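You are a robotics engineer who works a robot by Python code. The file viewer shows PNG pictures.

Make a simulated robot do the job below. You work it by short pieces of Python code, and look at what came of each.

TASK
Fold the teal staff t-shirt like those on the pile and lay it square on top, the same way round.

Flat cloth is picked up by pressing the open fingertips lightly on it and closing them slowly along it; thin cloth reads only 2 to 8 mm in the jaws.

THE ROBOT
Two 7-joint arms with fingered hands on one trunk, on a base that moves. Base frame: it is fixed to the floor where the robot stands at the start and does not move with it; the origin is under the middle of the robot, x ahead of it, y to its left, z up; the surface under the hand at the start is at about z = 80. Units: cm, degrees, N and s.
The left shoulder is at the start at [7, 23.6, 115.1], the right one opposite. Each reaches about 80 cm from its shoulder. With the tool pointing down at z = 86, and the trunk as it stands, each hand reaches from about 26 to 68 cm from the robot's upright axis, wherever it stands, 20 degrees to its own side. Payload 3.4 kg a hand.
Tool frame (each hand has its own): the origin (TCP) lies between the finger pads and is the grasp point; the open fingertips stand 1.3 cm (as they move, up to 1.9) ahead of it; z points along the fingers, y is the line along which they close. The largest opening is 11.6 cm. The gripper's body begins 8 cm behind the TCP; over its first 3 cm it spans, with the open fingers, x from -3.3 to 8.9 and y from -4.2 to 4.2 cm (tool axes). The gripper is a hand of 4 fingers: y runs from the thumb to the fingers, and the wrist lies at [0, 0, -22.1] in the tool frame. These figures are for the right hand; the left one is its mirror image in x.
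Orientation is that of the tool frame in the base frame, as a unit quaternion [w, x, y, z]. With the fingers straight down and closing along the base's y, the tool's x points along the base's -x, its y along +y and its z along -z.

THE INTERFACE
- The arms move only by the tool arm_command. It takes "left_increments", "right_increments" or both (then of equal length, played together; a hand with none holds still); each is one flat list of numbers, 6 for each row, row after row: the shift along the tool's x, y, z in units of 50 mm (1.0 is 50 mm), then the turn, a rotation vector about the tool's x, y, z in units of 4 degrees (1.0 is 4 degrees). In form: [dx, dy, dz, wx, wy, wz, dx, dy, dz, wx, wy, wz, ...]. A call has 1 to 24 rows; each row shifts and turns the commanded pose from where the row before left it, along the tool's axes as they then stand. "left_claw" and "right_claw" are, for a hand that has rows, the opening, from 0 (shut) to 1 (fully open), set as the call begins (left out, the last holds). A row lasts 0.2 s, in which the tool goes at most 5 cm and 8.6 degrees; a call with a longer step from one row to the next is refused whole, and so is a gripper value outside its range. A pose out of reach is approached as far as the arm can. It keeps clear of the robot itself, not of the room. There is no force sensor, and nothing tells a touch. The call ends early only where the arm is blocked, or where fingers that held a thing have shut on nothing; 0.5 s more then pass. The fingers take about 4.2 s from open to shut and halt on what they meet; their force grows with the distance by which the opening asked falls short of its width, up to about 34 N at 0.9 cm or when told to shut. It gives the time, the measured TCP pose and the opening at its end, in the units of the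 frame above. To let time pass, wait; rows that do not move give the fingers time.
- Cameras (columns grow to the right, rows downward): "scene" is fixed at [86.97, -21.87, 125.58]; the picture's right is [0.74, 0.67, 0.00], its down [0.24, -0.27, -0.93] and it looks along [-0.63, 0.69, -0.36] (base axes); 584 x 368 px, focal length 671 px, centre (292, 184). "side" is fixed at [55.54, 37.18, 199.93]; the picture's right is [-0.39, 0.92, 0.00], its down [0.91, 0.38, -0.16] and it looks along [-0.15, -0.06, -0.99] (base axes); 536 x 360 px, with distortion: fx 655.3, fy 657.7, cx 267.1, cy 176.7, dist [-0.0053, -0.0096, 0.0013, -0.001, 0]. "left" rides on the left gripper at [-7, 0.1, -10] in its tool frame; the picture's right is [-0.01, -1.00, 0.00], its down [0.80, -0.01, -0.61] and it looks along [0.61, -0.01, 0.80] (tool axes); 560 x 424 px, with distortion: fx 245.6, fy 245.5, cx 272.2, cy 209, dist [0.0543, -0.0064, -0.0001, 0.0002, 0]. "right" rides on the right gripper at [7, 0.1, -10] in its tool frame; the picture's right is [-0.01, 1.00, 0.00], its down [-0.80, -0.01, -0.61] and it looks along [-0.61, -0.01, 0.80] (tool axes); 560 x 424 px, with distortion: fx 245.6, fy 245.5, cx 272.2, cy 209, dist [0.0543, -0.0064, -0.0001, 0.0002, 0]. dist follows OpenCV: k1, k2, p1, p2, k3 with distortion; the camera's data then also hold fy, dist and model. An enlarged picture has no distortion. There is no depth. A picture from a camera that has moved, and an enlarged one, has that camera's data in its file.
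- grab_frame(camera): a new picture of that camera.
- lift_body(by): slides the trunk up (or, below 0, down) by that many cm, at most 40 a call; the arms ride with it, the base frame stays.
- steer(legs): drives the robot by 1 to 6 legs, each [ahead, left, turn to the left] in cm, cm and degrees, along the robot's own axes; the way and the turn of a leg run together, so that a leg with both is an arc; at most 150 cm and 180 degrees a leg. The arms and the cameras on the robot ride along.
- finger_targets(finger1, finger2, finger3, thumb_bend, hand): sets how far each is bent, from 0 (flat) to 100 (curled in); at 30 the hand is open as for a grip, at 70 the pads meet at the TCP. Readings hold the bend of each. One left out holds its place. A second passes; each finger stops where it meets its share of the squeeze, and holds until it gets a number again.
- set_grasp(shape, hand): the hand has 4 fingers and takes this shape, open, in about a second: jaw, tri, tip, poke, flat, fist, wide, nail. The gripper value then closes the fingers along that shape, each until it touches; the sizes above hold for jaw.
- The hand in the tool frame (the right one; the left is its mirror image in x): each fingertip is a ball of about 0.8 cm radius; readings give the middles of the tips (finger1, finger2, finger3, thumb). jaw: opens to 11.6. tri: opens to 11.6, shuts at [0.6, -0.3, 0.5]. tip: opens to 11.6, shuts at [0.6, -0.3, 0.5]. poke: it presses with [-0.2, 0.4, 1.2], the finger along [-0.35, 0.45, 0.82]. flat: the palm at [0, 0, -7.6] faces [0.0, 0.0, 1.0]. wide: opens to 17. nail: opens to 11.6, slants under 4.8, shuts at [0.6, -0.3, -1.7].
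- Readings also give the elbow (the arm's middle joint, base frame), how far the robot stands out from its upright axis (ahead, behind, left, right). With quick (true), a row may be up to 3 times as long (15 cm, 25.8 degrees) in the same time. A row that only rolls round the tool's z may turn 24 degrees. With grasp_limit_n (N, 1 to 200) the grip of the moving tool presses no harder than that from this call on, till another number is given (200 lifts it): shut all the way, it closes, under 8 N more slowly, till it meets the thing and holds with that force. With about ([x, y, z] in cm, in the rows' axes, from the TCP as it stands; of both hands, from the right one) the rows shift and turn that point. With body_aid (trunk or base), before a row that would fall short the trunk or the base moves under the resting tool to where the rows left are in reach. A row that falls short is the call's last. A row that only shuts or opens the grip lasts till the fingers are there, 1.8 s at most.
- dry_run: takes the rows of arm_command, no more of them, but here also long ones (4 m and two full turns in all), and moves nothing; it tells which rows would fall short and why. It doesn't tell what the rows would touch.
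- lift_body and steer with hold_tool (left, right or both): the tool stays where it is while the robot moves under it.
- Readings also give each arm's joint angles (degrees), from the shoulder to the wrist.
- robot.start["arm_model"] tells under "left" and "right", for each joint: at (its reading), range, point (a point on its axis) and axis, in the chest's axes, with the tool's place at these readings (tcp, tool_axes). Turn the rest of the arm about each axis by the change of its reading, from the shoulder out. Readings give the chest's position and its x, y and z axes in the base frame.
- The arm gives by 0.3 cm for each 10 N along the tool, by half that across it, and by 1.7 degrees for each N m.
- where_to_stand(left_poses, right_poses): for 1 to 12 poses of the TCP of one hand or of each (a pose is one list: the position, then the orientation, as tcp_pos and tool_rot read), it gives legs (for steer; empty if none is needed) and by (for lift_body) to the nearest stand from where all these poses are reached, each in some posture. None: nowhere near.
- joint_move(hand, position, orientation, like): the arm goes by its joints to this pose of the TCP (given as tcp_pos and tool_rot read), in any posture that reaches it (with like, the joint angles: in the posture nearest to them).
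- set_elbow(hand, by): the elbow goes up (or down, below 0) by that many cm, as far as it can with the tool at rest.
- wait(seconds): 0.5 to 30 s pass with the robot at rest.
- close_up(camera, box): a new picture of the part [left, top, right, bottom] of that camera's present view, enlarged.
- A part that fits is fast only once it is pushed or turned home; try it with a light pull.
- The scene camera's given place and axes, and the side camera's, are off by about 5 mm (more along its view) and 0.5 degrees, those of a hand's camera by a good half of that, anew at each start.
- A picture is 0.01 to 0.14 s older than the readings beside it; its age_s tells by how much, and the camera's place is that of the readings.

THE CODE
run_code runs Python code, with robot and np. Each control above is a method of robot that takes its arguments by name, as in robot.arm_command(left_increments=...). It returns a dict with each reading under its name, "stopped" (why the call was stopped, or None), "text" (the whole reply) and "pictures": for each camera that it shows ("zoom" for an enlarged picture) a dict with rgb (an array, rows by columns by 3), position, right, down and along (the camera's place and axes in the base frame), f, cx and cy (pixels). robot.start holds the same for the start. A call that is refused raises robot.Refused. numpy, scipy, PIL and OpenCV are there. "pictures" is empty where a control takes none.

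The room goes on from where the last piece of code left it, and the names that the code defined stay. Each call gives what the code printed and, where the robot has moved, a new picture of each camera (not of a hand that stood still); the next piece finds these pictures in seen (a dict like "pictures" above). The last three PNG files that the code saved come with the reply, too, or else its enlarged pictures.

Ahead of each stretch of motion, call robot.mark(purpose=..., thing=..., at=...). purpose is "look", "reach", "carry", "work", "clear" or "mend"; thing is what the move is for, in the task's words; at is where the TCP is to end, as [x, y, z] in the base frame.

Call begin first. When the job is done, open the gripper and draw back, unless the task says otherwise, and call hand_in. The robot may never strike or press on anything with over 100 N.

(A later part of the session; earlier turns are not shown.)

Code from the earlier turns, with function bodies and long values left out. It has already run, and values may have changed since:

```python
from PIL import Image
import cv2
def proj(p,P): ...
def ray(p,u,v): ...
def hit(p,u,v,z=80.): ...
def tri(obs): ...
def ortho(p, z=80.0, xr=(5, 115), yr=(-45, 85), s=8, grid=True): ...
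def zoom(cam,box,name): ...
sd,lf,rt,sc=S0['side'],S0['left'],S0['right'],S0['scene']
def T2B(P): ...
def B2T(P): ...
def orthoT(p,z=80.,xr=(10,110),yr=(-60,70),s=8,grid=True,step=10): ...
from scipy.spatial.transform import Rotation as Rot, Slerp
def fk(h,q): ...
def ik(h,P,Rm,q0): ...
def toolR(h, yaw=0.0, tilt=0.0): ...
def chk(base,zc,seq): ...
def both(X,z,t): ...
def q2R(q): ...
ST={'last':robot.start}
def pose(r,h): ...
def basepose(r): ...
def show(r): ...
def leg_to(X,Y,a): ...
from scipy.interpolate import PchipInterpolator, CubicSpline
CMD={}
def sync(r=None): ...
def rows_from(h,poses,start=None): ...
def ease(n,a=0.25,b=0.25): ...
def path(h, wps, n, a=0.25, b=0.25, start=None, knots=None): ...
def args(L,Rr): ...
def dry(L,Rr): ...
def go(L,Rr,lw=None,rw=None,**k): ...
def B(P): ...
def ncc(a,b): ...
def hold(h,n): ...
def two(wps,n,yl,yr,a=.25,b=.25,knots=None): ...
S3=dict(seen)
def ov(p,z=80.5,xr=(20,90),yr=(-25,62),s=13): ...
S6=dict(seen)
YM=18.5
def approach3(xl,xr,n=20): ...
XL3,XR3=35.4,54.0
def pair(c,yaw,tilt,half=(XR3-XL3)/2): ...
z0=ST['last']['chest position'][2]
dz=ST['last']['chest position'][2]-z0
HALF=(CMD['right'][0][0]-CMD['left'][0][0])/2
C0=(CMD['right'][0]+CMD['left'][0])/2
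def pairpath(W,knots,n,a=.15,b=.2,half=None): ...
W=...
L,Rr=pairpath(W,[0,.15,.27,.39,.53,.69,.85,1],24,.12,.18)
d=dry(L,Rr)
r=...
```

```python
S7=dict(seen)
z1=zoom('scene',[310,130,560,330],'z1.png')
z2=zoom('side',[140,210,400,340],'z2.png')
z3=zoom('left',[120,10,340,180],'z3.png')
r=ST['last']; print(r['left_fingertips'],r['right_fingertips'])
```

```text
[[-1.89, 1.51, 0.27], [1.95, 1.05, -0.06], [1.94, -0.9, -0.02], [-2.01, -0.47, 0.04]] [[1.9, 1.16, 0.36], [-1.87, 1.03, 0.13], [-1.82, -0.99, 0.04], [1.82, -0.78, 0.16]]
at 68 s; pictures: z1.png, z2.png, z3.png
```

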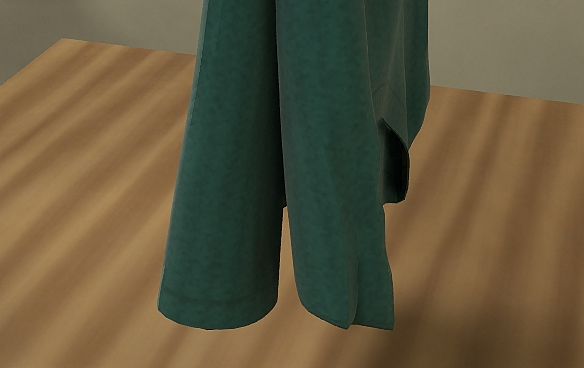

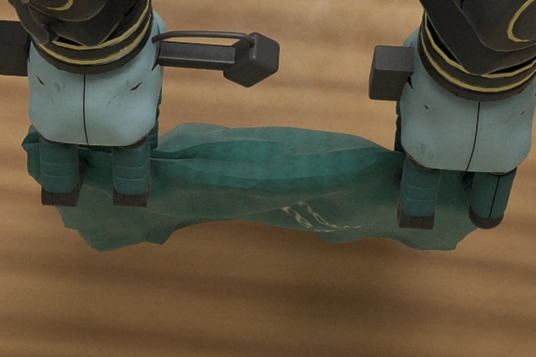

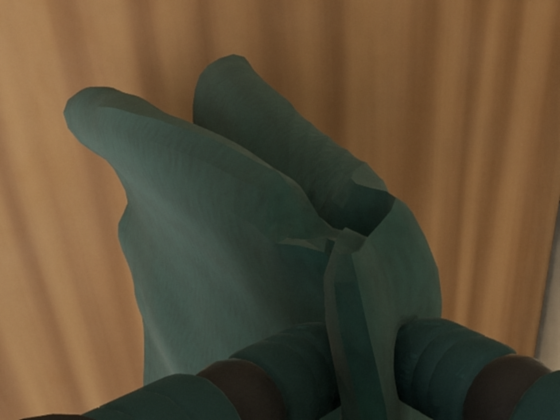

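```python
def crop(p,box,k=4):
    im=Image.fromarray(p['rgb']).crop(box); return im.resize((im.width*k,im.height*k),Image.LANCZOS)
crop(S6['right'],(150,290,380,400),4).save('a.png')
crop(S7['right'],(150,260,380,400),4).save('b.png')
crop(S3['right'],(150,290,380,400),4).save('c.png')
r=ST['last']; print(B2T(r['right_elbow']),B2T(r['left_elbow']),r['stands out'])
for nm,p,u,v in [('S7',S7['right'],308,292),('S7',S7['right'],197,345),('S6',S6['right'],266,340),('S6',S6['right'],332,348),('S3',S3['right'],197,350),('S3',S3['right'],325,333)]:
    print(nm,B2T(p['position']),B2T(ray(p,u,v)),B2T(hit(p,u,v,80)))
```

```text
[ 34.59 -15.97 145.3 ] [ 34.89  51.58 142.7 ] [64.0, 26.0, 41.0, 40.0]
S7 [ 58.65  15.35 132.24] [ 0.35 -0.82 -0.45] [ 99.18 -79.65  80.  ]
S7 [ 58.65  15.35 132.24] [-0.07 -0.88 -0.47] [ 50.66 -81.48  80.  ]
S6 [ 35.36  -4.92 114.7 ] [-0.12 -0.91 -0.41] [ 25.15 -82.34  80.  ]
S6 [ 35.36  -4.92 114.7 ] [ 0.11 -0.9  -0.43] [ 44.14 -77.9   80.  ]
S3 [ 55.5   -5.2  115.95] [-0.21 -0.88 -0.42] [ 37.88 -81.09  80.  ]
S3 [ 55.5   -5.2  115.95] [ 0.24 -0.88 -0.41] [ 76.34 -82.79  80.  ]
at 68 s; pictures: a.png, b.png, c.png
```

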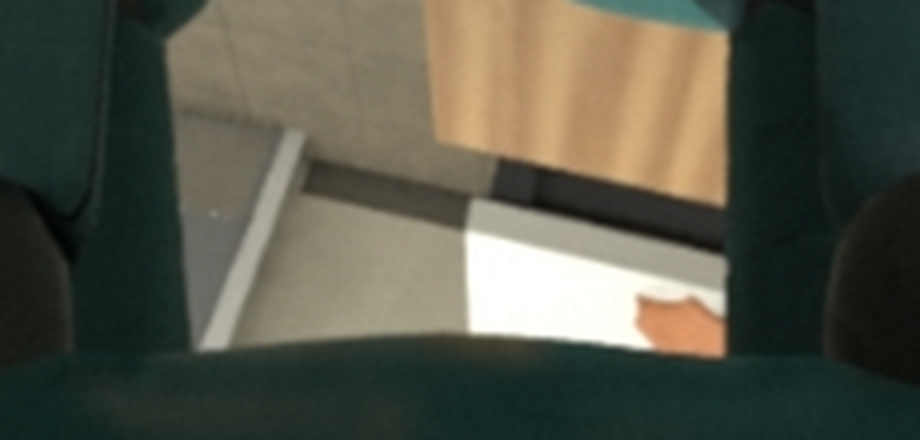

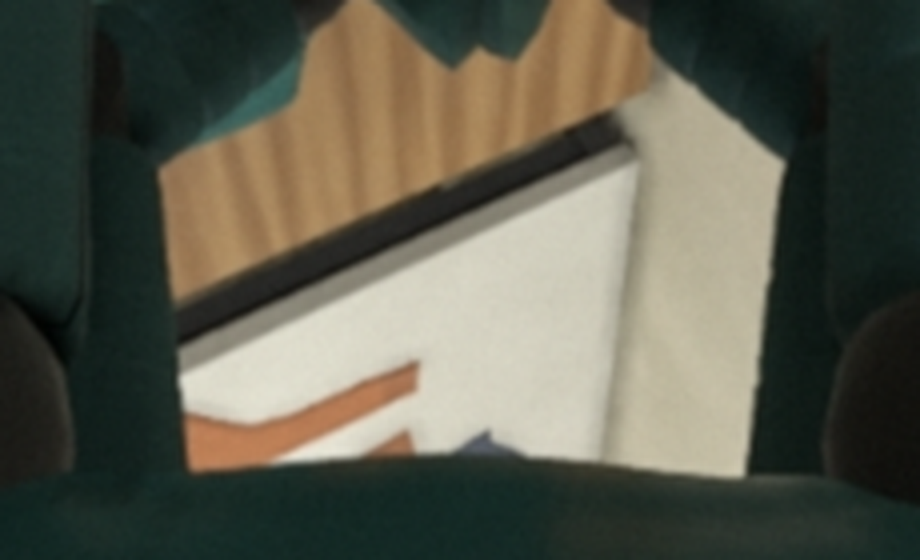

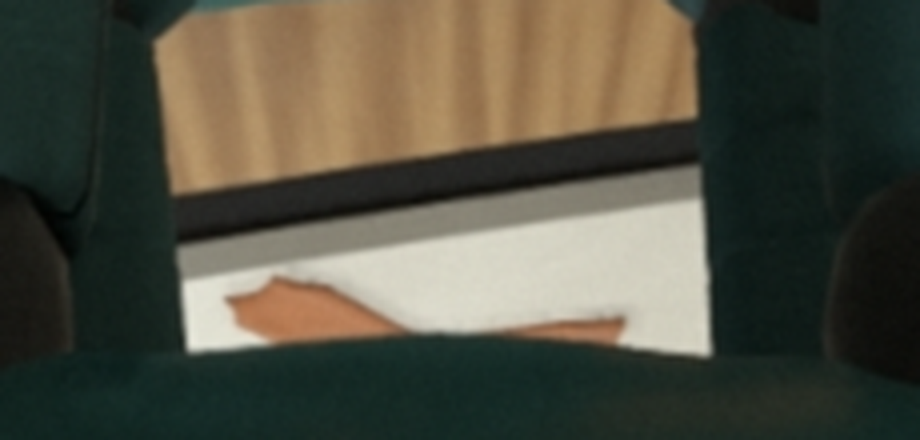

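```python
def rebase(old,new):
    # carry the commanded poses along with the base
    b0,b1=basepose(old),basepose(new); Rz=Rot.from_euler('z',b1[2]-b0[2],degrees=True).as_matrix()
    for h in CMD:
        P,R=CMD[h]; CMD[h]=(Rz@(P-[b0[0],b0[1],0])+[b1[0],b1[1],0],Rz@R)
old=ST['last']
lg=leg_to(2.4,-33.15,-0.2); print(lg)
robot.mark(purpose='carry',thing='teal staff t-shirt',at=B([63,-42.6,123.2]))
r=robot.steer(legs=[lg]); show(r); rebase(old,r)
print([pose(r,h)[0]-CMD[h][0] for h in('left','right')])
```

```text
[0.37409116235969053, -51.07130640821026, -7.216449660063518e-16]
t 71.7 stopped None base [  2.61 -32.98   0.1 ] chest z 142.64
left [ 62.91 -23.04 123.23] z [ 0.42 -0.   -0.91] y [-0.91 -0.   -0.42] w 1.52 q [  90.   29.  -88.   87. -112.   79.   61.]
right [ 62.91 -41.77 123.24] z [ 0.43  0.   -0.9 ] y [0.9  0.   0.43] w 1.46 q [ 97.  27. -98.  86.  74. -73.  63.]
[array([-0.44,  0.3 ,  0.23]), array([-0.54,  0.27,  0.24])]
at 72 s; pictures: scene, right, left, side
```

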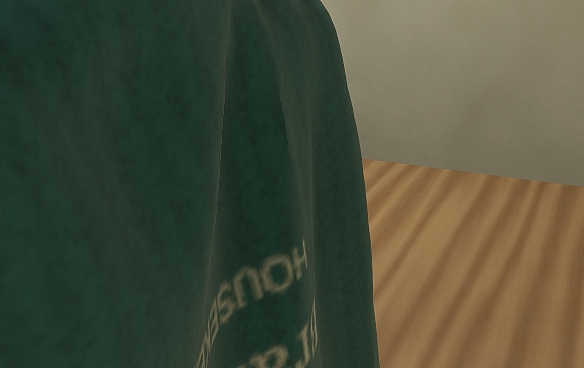

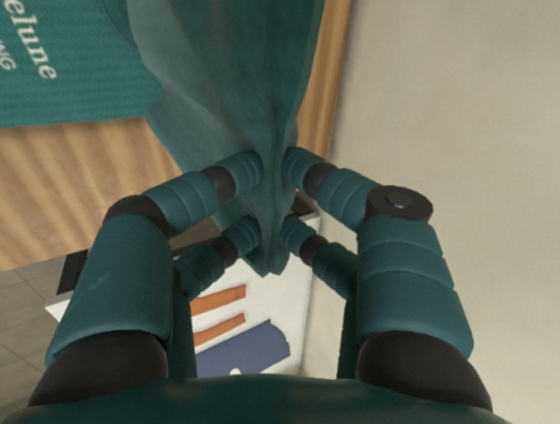

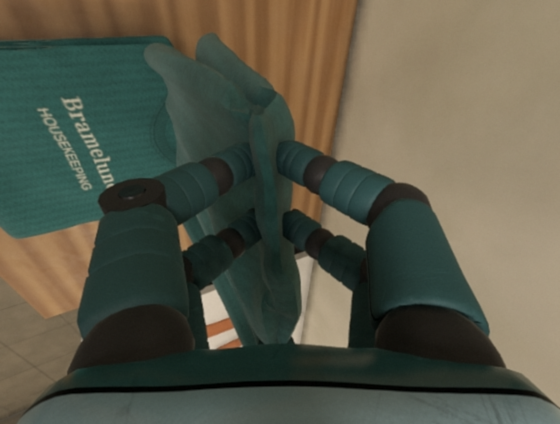

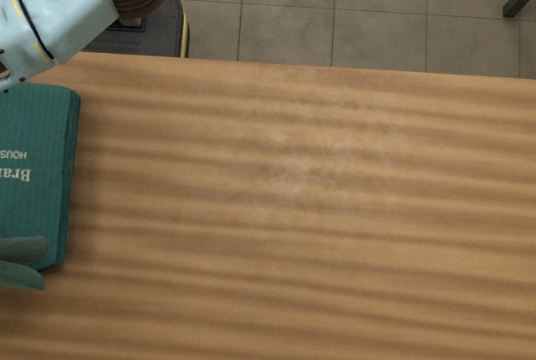

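```python
S8=dict(seen); r=ST['last']
for h in CMD:
    P,R=pose(r,h); CMD[h]=(P-np.array([-0.17,-0.12,0.22]),toolR(h,0,25))
    print(h,np.degrees(Rot.from_matrix(R@CMD[h][1].T).as_rotvec()))
ims=[orthoT(S8[k],85.7,(25,75),(-52,-15),13,step=5) for k in('left','right','side')]
Image.fromarray(np.hstack(ims)).save('a.png')
# height of the pile's print from the left camera and the side camera
for z in (84.5,85,85.5,86,86.5):
    a=orthoT(S8['left'],z,(41,53),(-31.5,-23),16,False); b=orthoT(S8['side'],z,(41,53),(-31.5,-23),16,False)
    a2=orthoT(S8['left'],z,(41,53),(-39,-23),16,False); c=orthoT(rt,z,(41,53),(-39,-23),16,False)
    print(z,np.array(ncc(a,b)[0])/16)
z1=zoom('side',[0,200,120,320],'z1.png')
```

```text
left [-0.14  0.1   0.24]
right [ 0.1  -0.2   0.06]
84.5 [0.33 0.26]
85 [0.25 0.3 ]
85.5 [0.19 0.33]
86 [0.12 0.38]
86.5 [0.03 0.41]
at 73 s; pictures: a.png, z1.png
```

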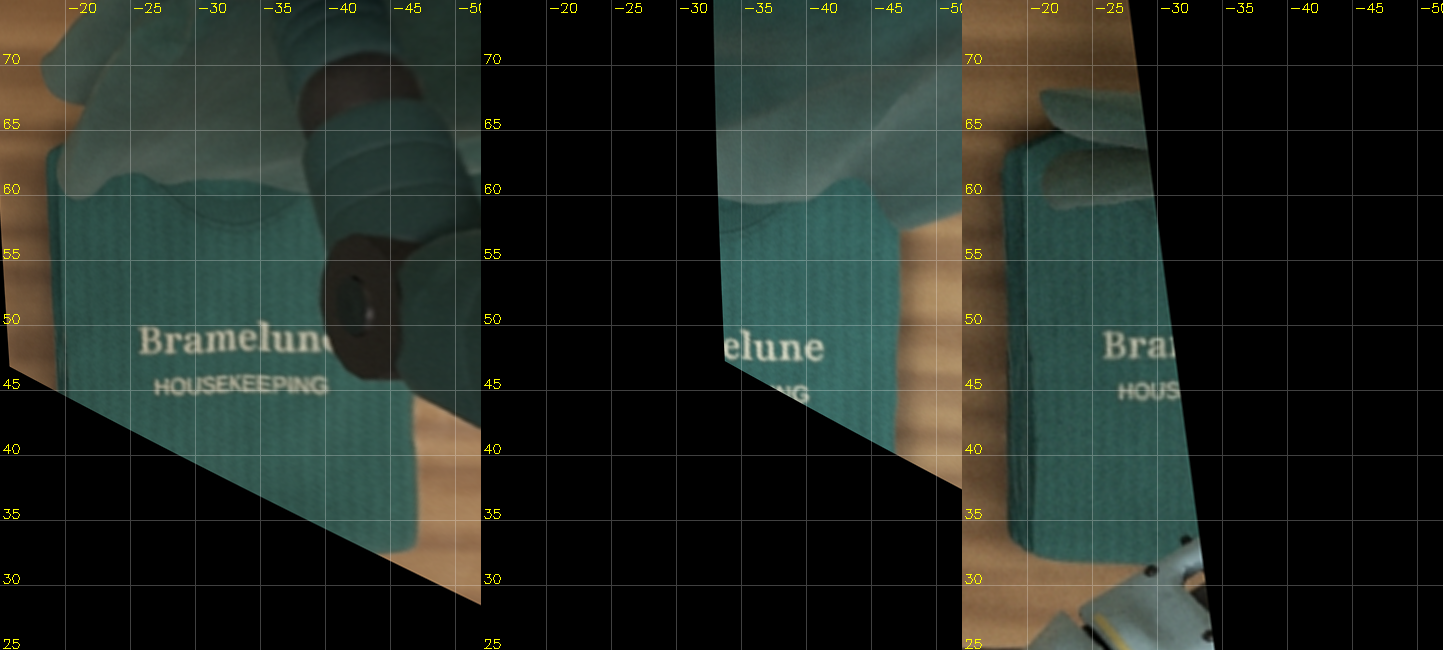

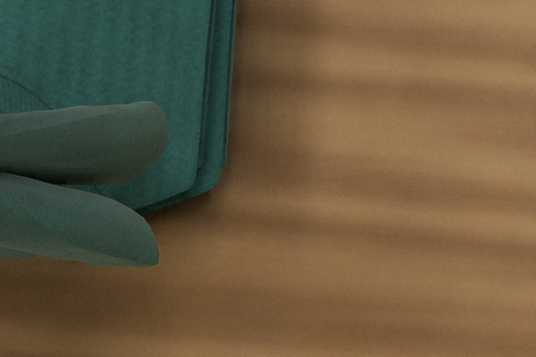

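```python
C0=(CMD['right'][0]+CMD['left'][0])/2; print(C0)
YC=-33.2
W=[[*C0,0,25],[66.3,YC+.2,122,0,26],[67.6,YC,119.3,0,27],[66.6,YC,116.3,0,28],[58,YC,108.6,0,30],[46.5,YC,98.6,0,32]]
P=np.array(W)[:,:3]; k=np.r_[0,np.cumsum(np.linalg.norm(np.diff(P,axis=0),axis=1)*[1.5,1.6,1.5,1,1])]; k/=k[-1]
L,Rr=pairpath(W,k,24,.1,.12)
d=dry(L,Rr)
if 'every row is in reach' in d['text']:
    robot.mark(purpose='carry',thing='teal staff t-shirt',at=B([34.5,YC-HALF,89]))
    r=go(L,Rr)
```

```text
[ 63.08 -32.28 123.02]
left_increments max step 2.15 0.4
right_increments max step 2.15 0.4
every row is in reach
left fingertips at the last pose, as now bent (base frame): [[49.9, -6.5, 97.9], [51.3, -10.0, 98.3], [52.9, -9.5, 99.3], [51.4, -5.9, 99.0]]
right fingertips at the last pose, as now bent (base frame): [[58.3, -23.2, 98.9], [59.3, -26.9, 99.2], [57.6, -27.5, 98.2], [56.7, -23.9, 98.1]]
t 78.1 stopped None base [  2.6 -33.    0.1] chest z 142.58
left [ 46.29 -24.27  98.87] z [ 0.53  0.   -0.85] y [-0.85  0.   -0.53] w 1.52 q [  63.   33. -109.  109. -160.   70.  100.]
right [ 46.45 -42.76  98.73] z [ 0.53  0.   -0.85] y [ 0.85 -0.    0.53] w 1.44 q [  69.   32. -117.  110.   22.  -67.  105.]
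  meas-cmd [array([-0.21, -0.42,  0.27]), array([-0.05, -0.21,  0.13])]
at 78 s; pictures: scene, right, left, side
```

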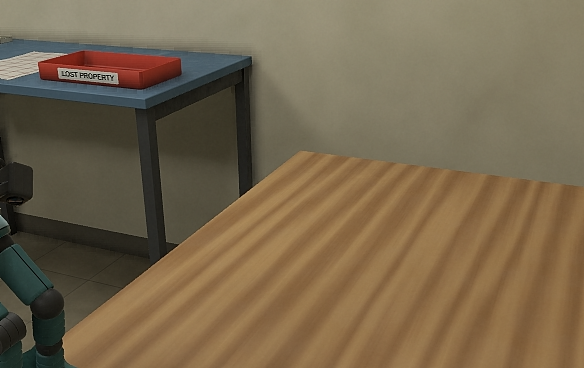

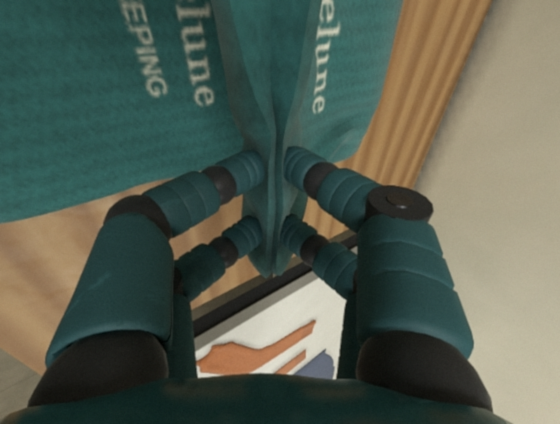

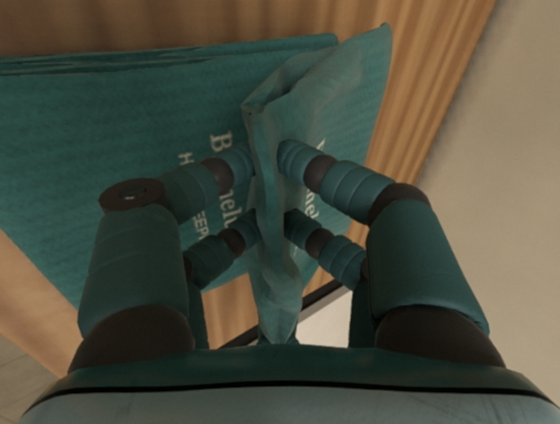

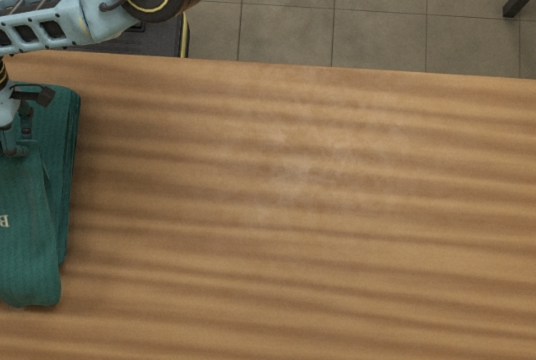

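```python
S9=dict(seen)
ims=[orthoT(S9[k],86.5,(25,80),(-52,-15),12,step=5) for k in('left','right','side')]
Image.fromarray(np.hstack(ims)).save('a.png')
z1=zoom('side',[0,130,150,330],'z1.png')
z2=zoom('left',[220,0,420,150],'z2.png')
```

```text
at 81 s; pictures: a.png, z1.png, z2.png
```

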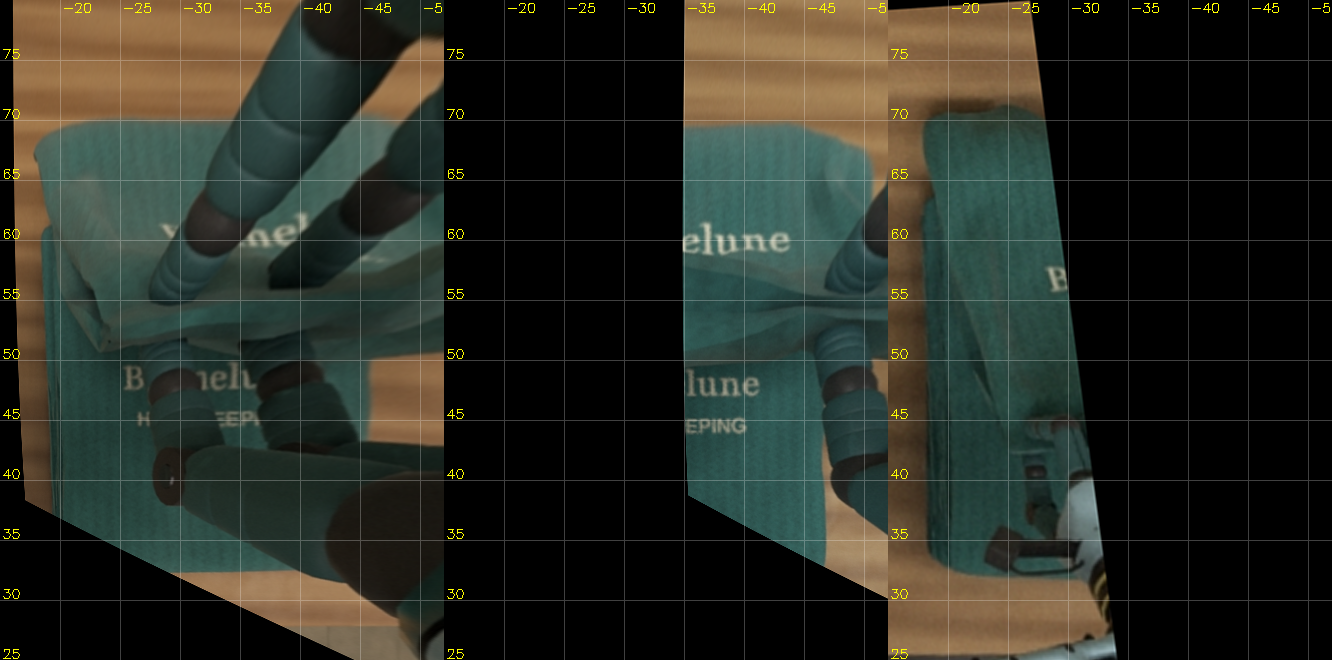

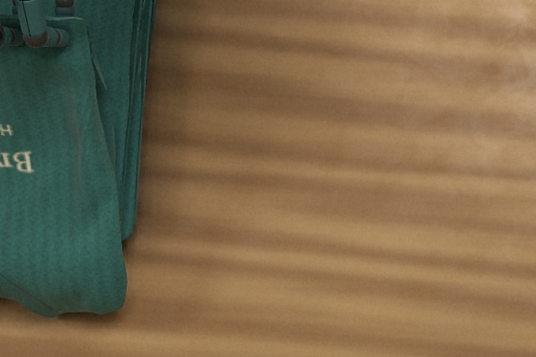

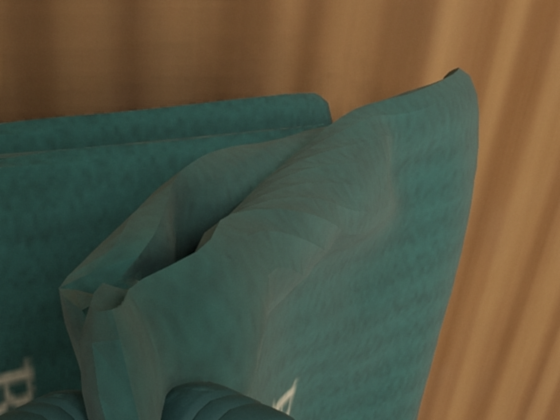

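```python
C0=(CMD['right'][0]+CMD['left'][0])/2
W=[[*C0,0,32],[41,YC+.2,93.8,0,34],[37,YC+.3,90.8,0,35],[34.7,YC+.3,89.4,0,35]]
P=np.array(W)[:,:3]; k=np.r_[0,np.cumsum(np.linalg.norm(np.diff(P,axis=0),axis=1))]; k/=k[-1]
L,Rr=pairpath(W,k,13,.2,.35)
d=dry(L,Rr)
if 'every row is in reach' in d['text']:
    r=go(L,Rr)
    S10={k:robot.grab_frame(camera=k)['pictures'][k] for k in('left','right','side')}
    ims=[orthoT(S10[k],88,(25,80),(-52,-15),12,step=5) for k in('left','right','side')]
    Image.fromarray(np.hstack(ims)).save('a.png')
    z1=zoom('side',[0,70,150,320],'z1.png')
```

```text
left_increments max step 1.6 0.44
right_increments max step 1.6 0.44
left hand would fall short: row 10 (row 10: joint 3, 5 at its end (1 is at the shoulder); short by 1.3 cm and 1.0 degrees; another posture of the arm reaches the last pose; with body_aid the robot looks for a place from which the rows are in reach)
left fingertips at the last pose, as now bent (base frame): [[38.7, -10.1, 88.7], [40.1, -13.6, 89.0], [41.7, -13.1, 90.2], [40.1, -9.5, 89.9]]
right fingertips at the last pose, as now bent (base frame): [[47.1, -26.7, 89.7], [48.1, -30.4, 90.0], [46.4, -31.0, 88.9], [45.5, -27.4, 88.8]]
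at 83 s; pictures: scene, side
```

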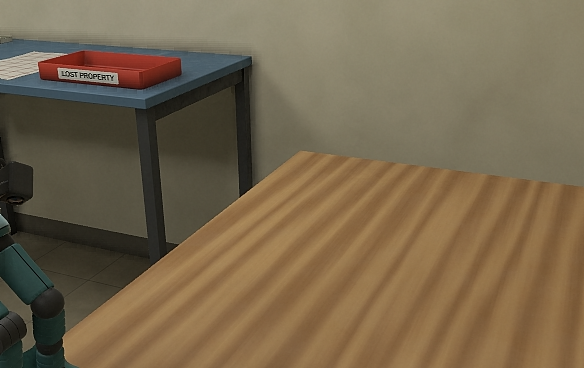

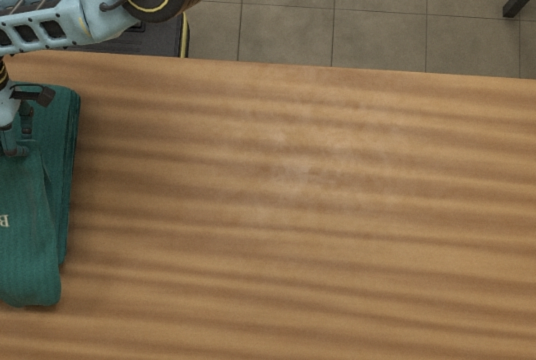

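```python
def stroke(t):
    W=[[*C0,0,32],[41,YC+.2,93.8,0,32+(t-32)*.45],[37,YC+.3,90.8,0,32+(t-32)*.8],[34.7,YC+.3,89.4,0,t]]
    return pairpath(W,k,13,.2,.35)
for t in (28,24,20,15,10):
    L,Rr=stroke(t)
    for c,tt in [([34,YC+.3,92],t-3),([33,YC+.3,96],t-8),([33,YC+.3,103],t-10)]:
        a,b=pair(c,0,tt,HALF); L.append(a); Rr.append(b)
    print(t,robot.dry_run(**args(L,Rr))['text'].split('left fingertips')[0])
```

```text
28 every row is in reach

24 every row is in reach

20 every row is in reach

15 every row is in reach

10 every row is in reach
at 83 s; pictures: scene, side
```

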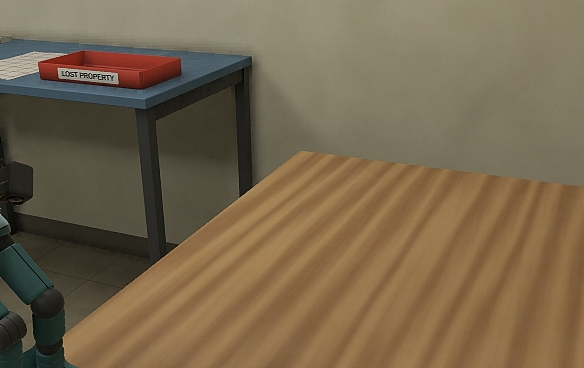

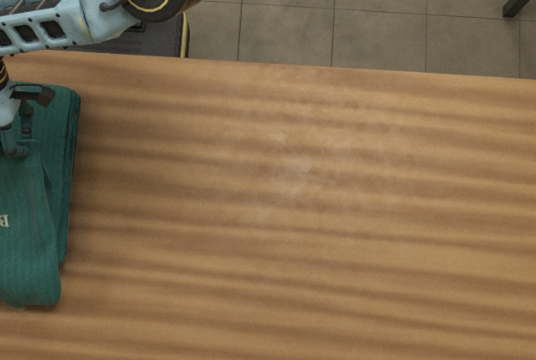

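```python
L,Rr=stroke(24)
r=go(L,Rr)
S10={k:robot.grab_frame(camera=k)['pictures'][k] for k in('left','right','side')}
ims=[orthoT(S10[k],88,(25,80),(-52,-15),12,step=5) for k in('left','right','side')]
Image.fromarray(np.hstack(ims)).save('a.png')
z1=zoom('side',[0,70,150,320],'z1.png')
```

```text
t 86.5 stopped None base [  2.6 -33.    0.1] chest z 142.64
left [ 34.45 -24.    89.72] z [ 0.41  0.   -0.91] y [-0.91 -0.   -0.41] w 1.52 q [  60.   24. -128.  107. -164.   68.  120.]
right [ 34.72 -42.46  89.46] z [ 0.41  0.01 -0.91] y [0.91 0.   0.41] w 1.44 q [  55.   28. -123.  106.   13.  -67.  114.]
  meas-cmd [array([-0.25, -0.45,  0.32]), array([ 0.02, -0.21,  0.06])]
at 87 s; pictures: scene, right, left, side, a.png, z1.png
```

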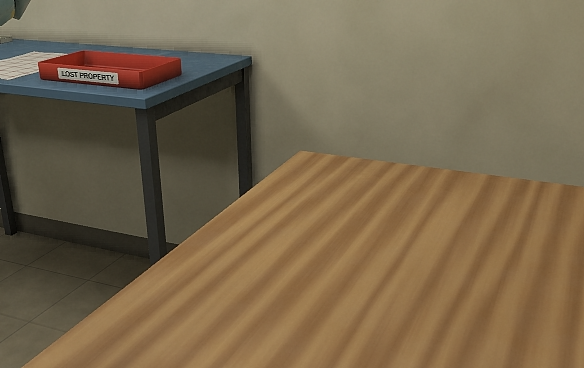

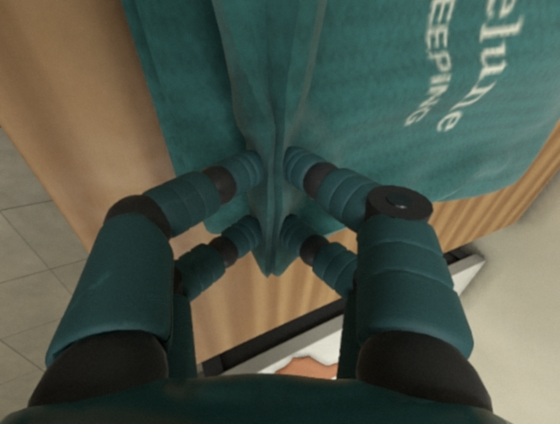

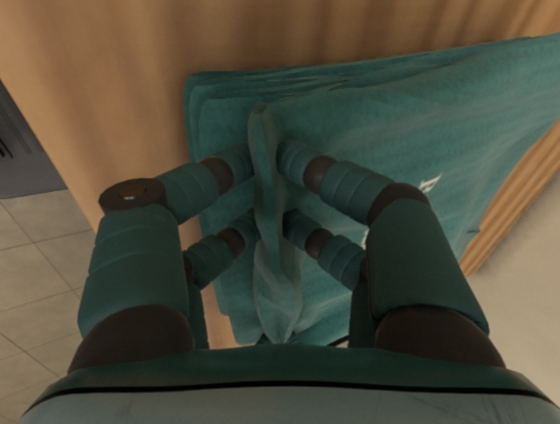

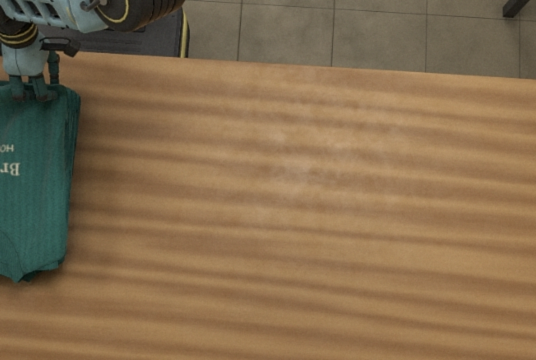

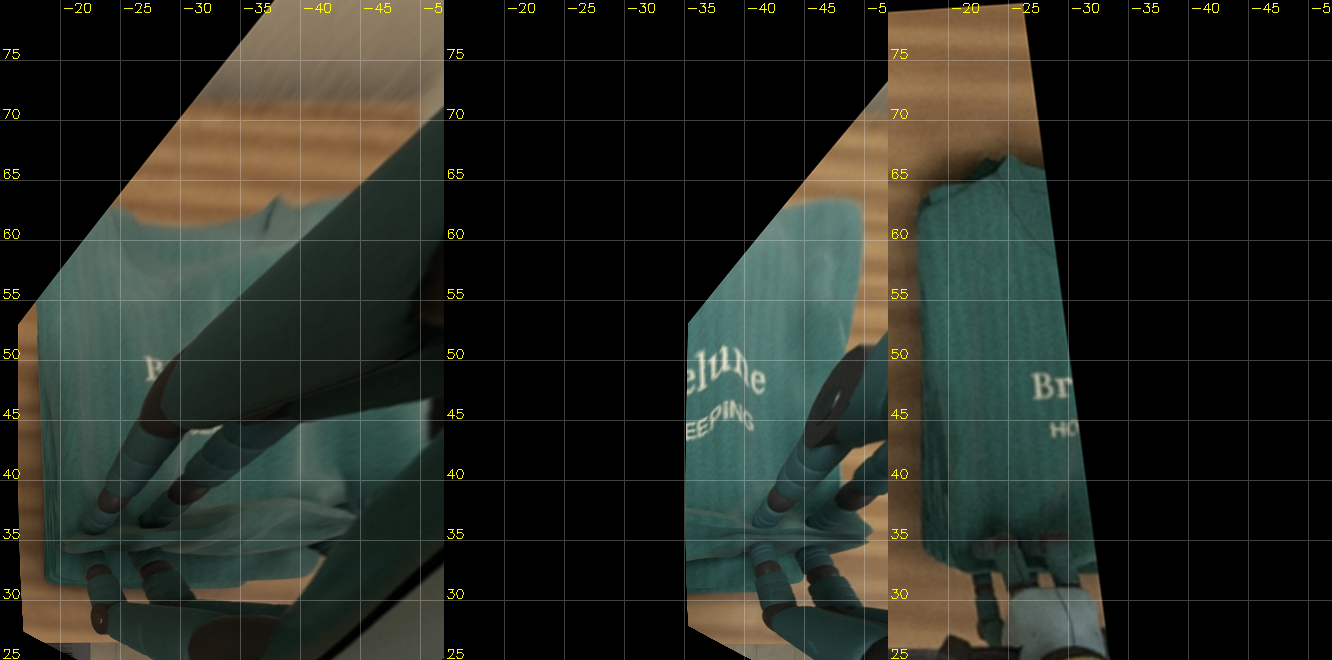

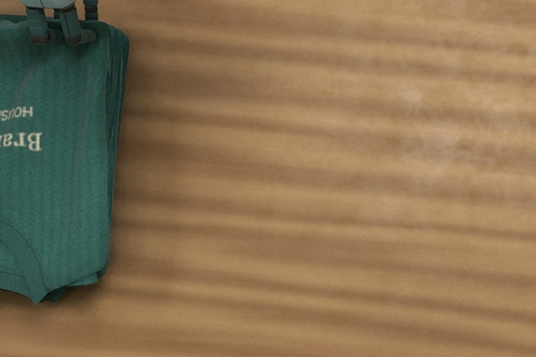

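```python
yl,yr=CMD['left'][0][1],CMD['right'][0][1]
L=hold('left',8)+path('left',[([33.8,yl,92.5],toolR('left',0,21)),([33.4,yl+1,98],toolR('left',0,16)),([35,yl+6,112],toolR('left',0,16))],15,.3,.25)
Rr=hold('right',8)+path('right',[([33.8,yr,92.5],toolR('right',0,21)),([33.4,yr,98],toolR('right',0,16)),([35,yr,112],toolR('right',0,16))],15,.3,.25)
d=dry(L,Rr)
if 'every row is in reach' in d['text']:
    robot.mark(purpose='clear',thing='teal staff t-shirt',at=B([35,yr,112]))
    r=go(L,Rr,11.6,11.6)
    S11={k:robot.grab_frame(camera=k)['pictures'][k] for k in('left','right','side')}
    ims=[orthoT(S11[k],88.3,(25,80),(-52,-15),12,step=5) for k in('left','right','side')]
    Image.fromarray(np.hstack(ims)).save('a.png')
    z1=zoom('side',[0,70,150,320],'z1.png')
```

```text
left_increments max step 2.2 1.96
right_increments max step 2.1 1.88
left hand would fall short: row 21, 22 (row 21: joint 4 at its end (1 is at the shoulder); short by 0.5 cm and 0.0 degrees; the last pose is in reach with the trunk moved by -20.0 cm; with body_aid the robot looks for a place from which the rows are in reach)
left fingertips at the last pose, as now bent (base frame): [[36.7, -4.5, 111.7], [38.3, -7.9, 111.9], [40.1, -7.3, 112.5], [38.5, -3.7, 112.3]]
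right fingertips at the last pose, as now bent (base frame): [[47.3, -26.7, 111.9], [48.4, -30.4, 112.2], [46.5, -31.0, 111.8], [45.5, -27.5, 111.6]]
at 90 s; pictures: scene, side
```

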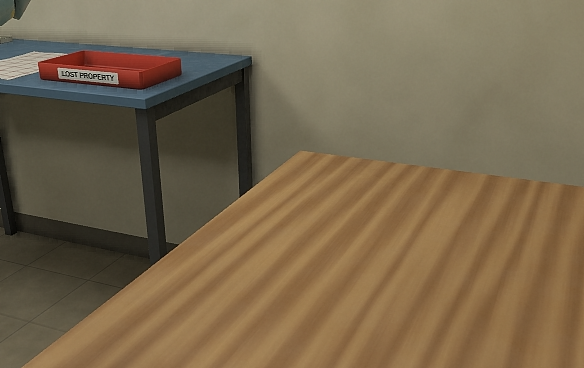

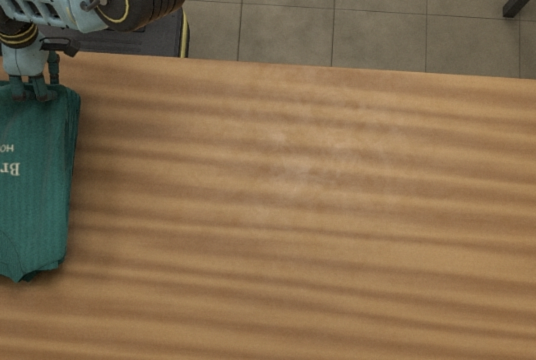

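```python
L=hold('left',8)+path('left',[([33.8,yl,92.5],toolR('left',0,21)),([33.6,yl+1,98],toolR('left',0,14)),([38,yl+6,111],toolR('left',0,6))],15,.3,.25)
Rr=hold('right',8)+path('right',[([33.8,yr,92.5],toolR('right',0,21)),([33.6,yr,98],toolR('right',0,14)),([38,yr+1,111],toolR('right',0,6))],15,.3,.25)
d=dry(L,Rr)
if 'every row is in reach' in d['text']:
    robot.mark(purpose='clear',thing='teal staff t-shirt',at=B([38,yr+1,111]))
    r=go(L,Rr,11.6,11.6)
    S11={k:robot.grab_frame(camera=k)['pictures'][k] for k in('left','right','side')}
    ims=[orthoT(S11[k],88.3,(25,80),(-52,-15),12,step=5) for k in('left','right','side')]
    Image.fromarray(np.hstack(ims)).save('a.png')
    z1=zoom('side',[0,70,150,320],'z1.png')
```

```text
left_increments max step 2.2 2.68
right_increments max step 2.1 2.6
every row is in reach
left fingertips at the last pose, as now bent (base frame): [[39.5, -3.5, 110.9], [41.1, -6.9, 111.0], [43.0, -6.3, 111.4], [41.3, -2.7, 111.2]]
right fingertips at the last pose, as now bent (base frame): [[49.8, -24.8, 110.7], [50.9, -28.5, 111.1], [49.0, -29.1, 110.9], [48.0, -25.5, 110.8]]
t 97.7 stopped None base [  2.6 -33.    0.1] chest z 142.61
left [ 37.71 -17.98 111.29] z [ 0.1   0.   -0.99] y [-0.99 -0.   -0.1 ] w 11.6 q [  94.   52. -114.  133. -109.   72.   85.]
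right [ 37.91 -41.52 111.07] z [ 0.11  0.01 -0.99] y [0.99 0.01 0.11] w 11.48 q [  83.   38. -102.  126.   69.  -80.   91.]
  meas-cmd [array([-0.29, -0.43,  0.29]), array([-0.09, -0.27,  0.07])]
at 98 s; pictures: scene, right, left, side, a.png, z1.png
```

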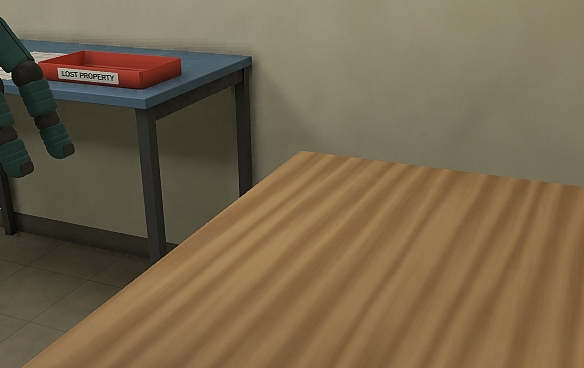

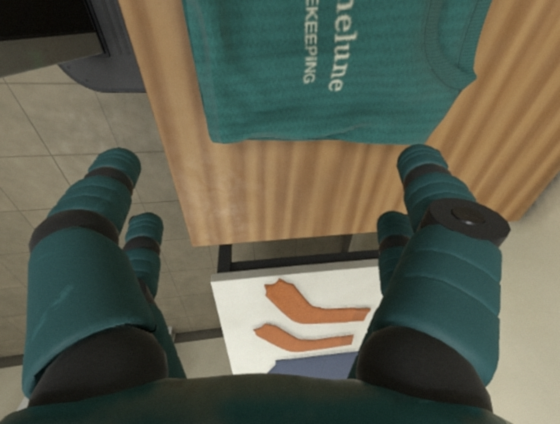

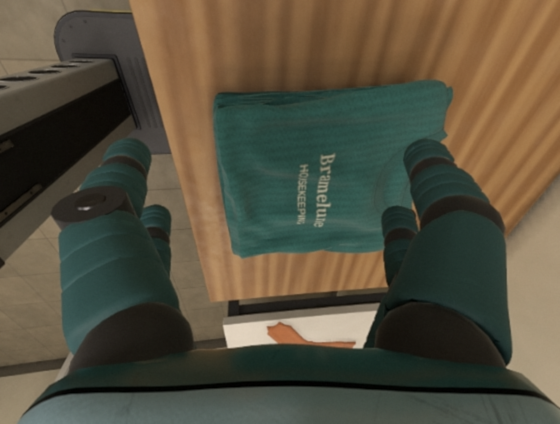

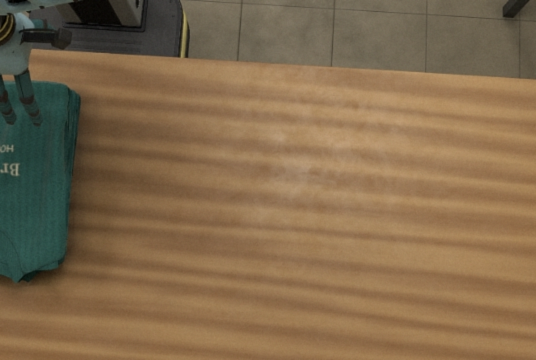

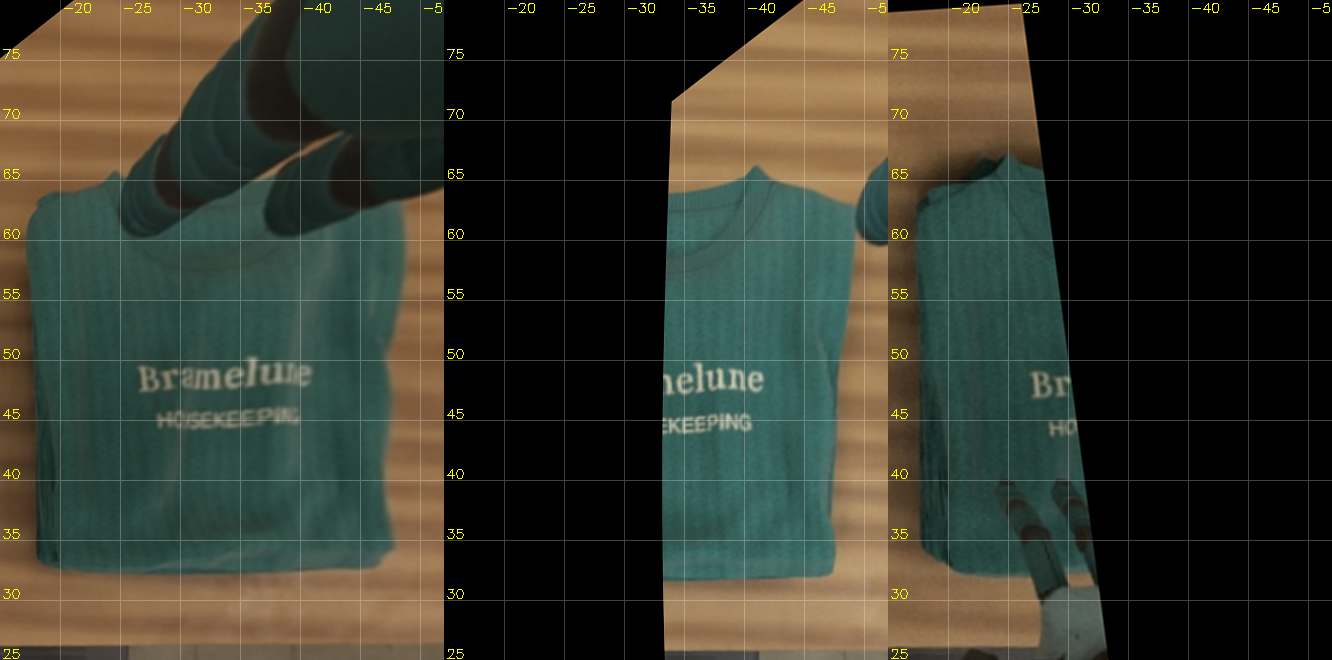

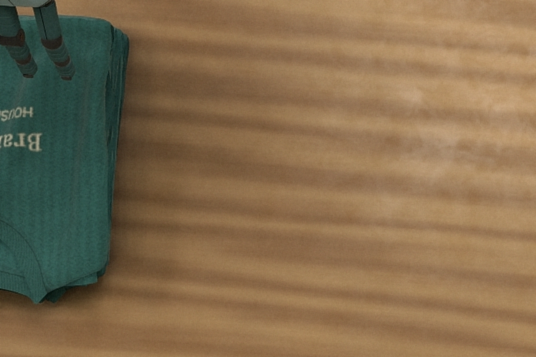

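```python
za=zoom('left',[200,60,470,270],'z1.png')
zb=zoom('right',[180,0,510,170],'z2.png')
zc=zoom('left',[330,65,470,150],'z3.png')
```

```text
at 98 s; pictures: z1.png, z2.png, z3.png
```

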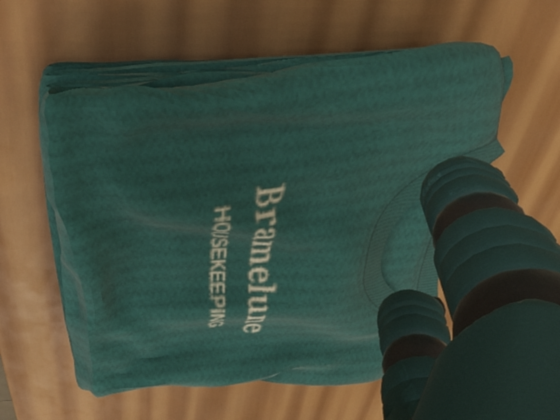

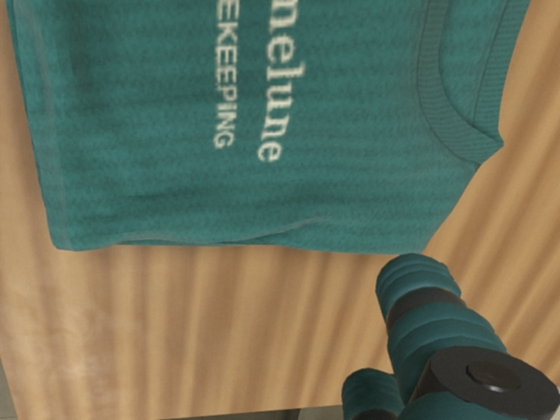

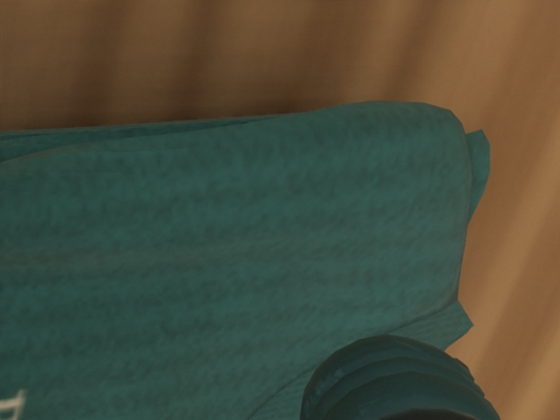

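```python
zs=robot.close_up(camera='side',box=[0,220,90,300])['pictures']['zoom']; Image.fromarray(zs['rgb']).save('z1.png')
def t3(nm,o):
    X,e=tri(o); print(nm,B2T(X),np.round(e,2))
t3('last e',[(za,253,333),(zb,268,162)])
t3('G',[(za,217,327),(zb,224,148)])
t3('near right corner',[(za,97,395),(zb,75,250)])
# surface height by matching left and right views over patches
for xr,yr_ in [((42,52),(-43,-34.5)),((34,42),(-46,-35)),((52,60),(-47,-35))]:
    best=[]
    for z in np.arange(86,92.1,.25):
        a=orthoT(S11['left'],z,xr,yr_,10,False).astype(float).mean(-1); b=orthoT(S11['right'],z,xr,yr_,10,False).astype(float).mean(-1)
        a=cv2.GaussianBlur(a,(0,0),1.5)-cv2.GaussianBlur(a,(0,0),8); b=cv2.GaussianBlur(b,(0,0),1.5)-cv2.GaussianBlur(b,(0,0),8)
        m=cv2.matchTemplate(a.astype(np.float32),b[8:-8].astype(np.float32),cv2.TM_CCOEFF_NORMED).max()
        best.append((round(float(m),2),float(z)))
    print(xr,sorted(best)[-3:])
for z in (87,88,89,90):
    print(z,'L shoulder',B2T(hit(zc,400,101,z)),'R shoulder',B2T(hit(zb,425,252,z)),'R edge via left',B2T(hit(za,378,381,z)),'R edge via right',B2T(hit(zb,370,253,z)),'Ltip',B2T(hit(zc,473,325,z)),'Rtip',B2T(hit(zb,503,145,z)))
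```

```text
last e [ 49.03 -41.92  87.19] [0.35 0.35]
G [ 45.53 -40.85  87.28] [0.32 0.32]
near right corner [ 34.12 -47.38  88.69] [0.37 0.37]
(42, 52) [(0.66, 87.5), (0.67, 87.75), (0.67, 88.0)]
(34, 42) [(0.58, 87.5), (0.6, 87.75), (0.6, 88.0)]
(52, 60) [(0.43, 88.5), (0.45, 88.0), (0.46, 88.25)]
87 L shoulder [ 61.   -17.42  87.  ] R shoulder [ 64.3  -49.83  87.  ] R edge via left [ 64.12 -50.2   87.  ] R edge via right [ 59.1  -49.66  87.  ] Ltip [ 67.06 -25.09  87.  ] Rtip [ 67.46 -41.27  87.  ]
88 L shoulder [ 60.29 -17.23  88.  ] R shoulder [ 63.49 -49.38  88.  ] R edge via left [ 63.32 -49.06  88.  ] R edge via right [ 58.44 -49.21  88.  ] Ltip [ 66.17 -24.68  88.  ] Rtip [ 66.56 -41.08  88.  ]
89 L shoulder [ 59.57 -17.04  89.  ] R shoulder [ 62.69 -48.94  89.  ] R edge via left [ 62.52 -47.92  89.  ] R edge via right [ 57.79 -48.77  89.  ] Ltip [ 65.28 -24.27  89.  ] Rtip [ 65.66 -40.88  89.  ]
90 L shoulder [ 58.86 -16.85  90.  ] R shoulder [ 61.88 -48.49  90.  ] R edge via left [ 61.72 -46.77  90.  ] R edge via right [ 57.13 -48.33  90.  ] Ltip [ 64.4  -23.86  90.  ] Rtip [ 64.76 -40.69  90.  ]
at 98 s; pictures: z1.png
```

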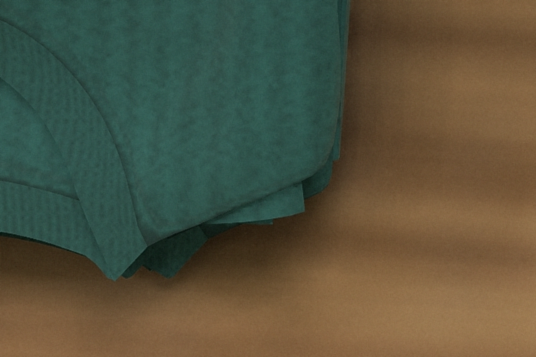

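```python
robot.mark(purpose='reach',thing='teal staff t-shirt',at=B([58.1,-53.4,87.3]))
z0=ST['last']['chest position'][2]
r=robot.lift_body(by=-15); show(r)
for h in CMD:
    P,R=pose(r,h); CMD[h]=(P-np.array([-0.17,-0.15,0.18]),CMD[h][1])
L=path('left',[([50,-14.2,95],toolR('left',0,2)),([57.3,-12.9,91],toolR('left')),([58.2,-13,87.1],toolR('left'))],14,.2,.25)
Rr=path('right',[([50,-50.5,95],toolR('right',0,2)),([57.3,-53.4,91],toolR('right')),([58.2,-53.3,87.1],toolR('right'))],14,.2,.25)
d=dry(L,Rr)
if 'every row is in reach' in d['text']:
    r=go(L,Rr,4.7,4.7)
```

```text
t 99.8 stopped None base [  2.6 -33.    0.1] chest z 127.55
left [ 37.75 -18.    96.36] z [ 0.1   0.   -0.99] y [-0.99 -0.   -0.1 ] w 11.6 q [  95.   51. -114.  133. -109.   72.   85.]
right [ 37.92 -41.51  96.2 ] z [ 0.11  0.01 -0.99] y [0.99 0.   0.11] w 11.48 q [  83.   38. -102.  126.   69.  -80.   91.]
left_increments max step 2.6 0.72
right_increments max step 2.9499999999999997 0.68
every row is in reach
left fingertips at the last pose, as now bent (base frame): [[52.2, 6.1, 86.7], [53.5, 2.5, 86.7], [65.9, 6.8, 86.7], [64.7, 10.4, 86.7]]
right fingertips at the last pose, as now bent (base frame): [[77.9, -27.8, 86.9], [79.1, -31.4, 86.8], [66.6, -35.6, 86.7], [65.4, -32.1, 86.8]]
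t 103.2 stopped None base [  2.6 -33.    0.1] chest z 127.66
left [ 57.97 -13.06  87.14] z [-0.01  0.   -1.  ] y [-1.   -0.01  0.01] w 4.7 q [  79.   29. -108.   65.  -89.   65.   38.]
right [ 58.11 -53.44  87.19] z [ 0.  0. -1.] y [1. 0. 0.] w 4.56 q [ 74.  30. -98.  65.  84. -69.  37.]
  meas-cmd [array([-0.23, -0.06,  0.04]), array([-0.09, -0.14,  0.09])]
at 103 s; pictures: scene, right, left, side
```

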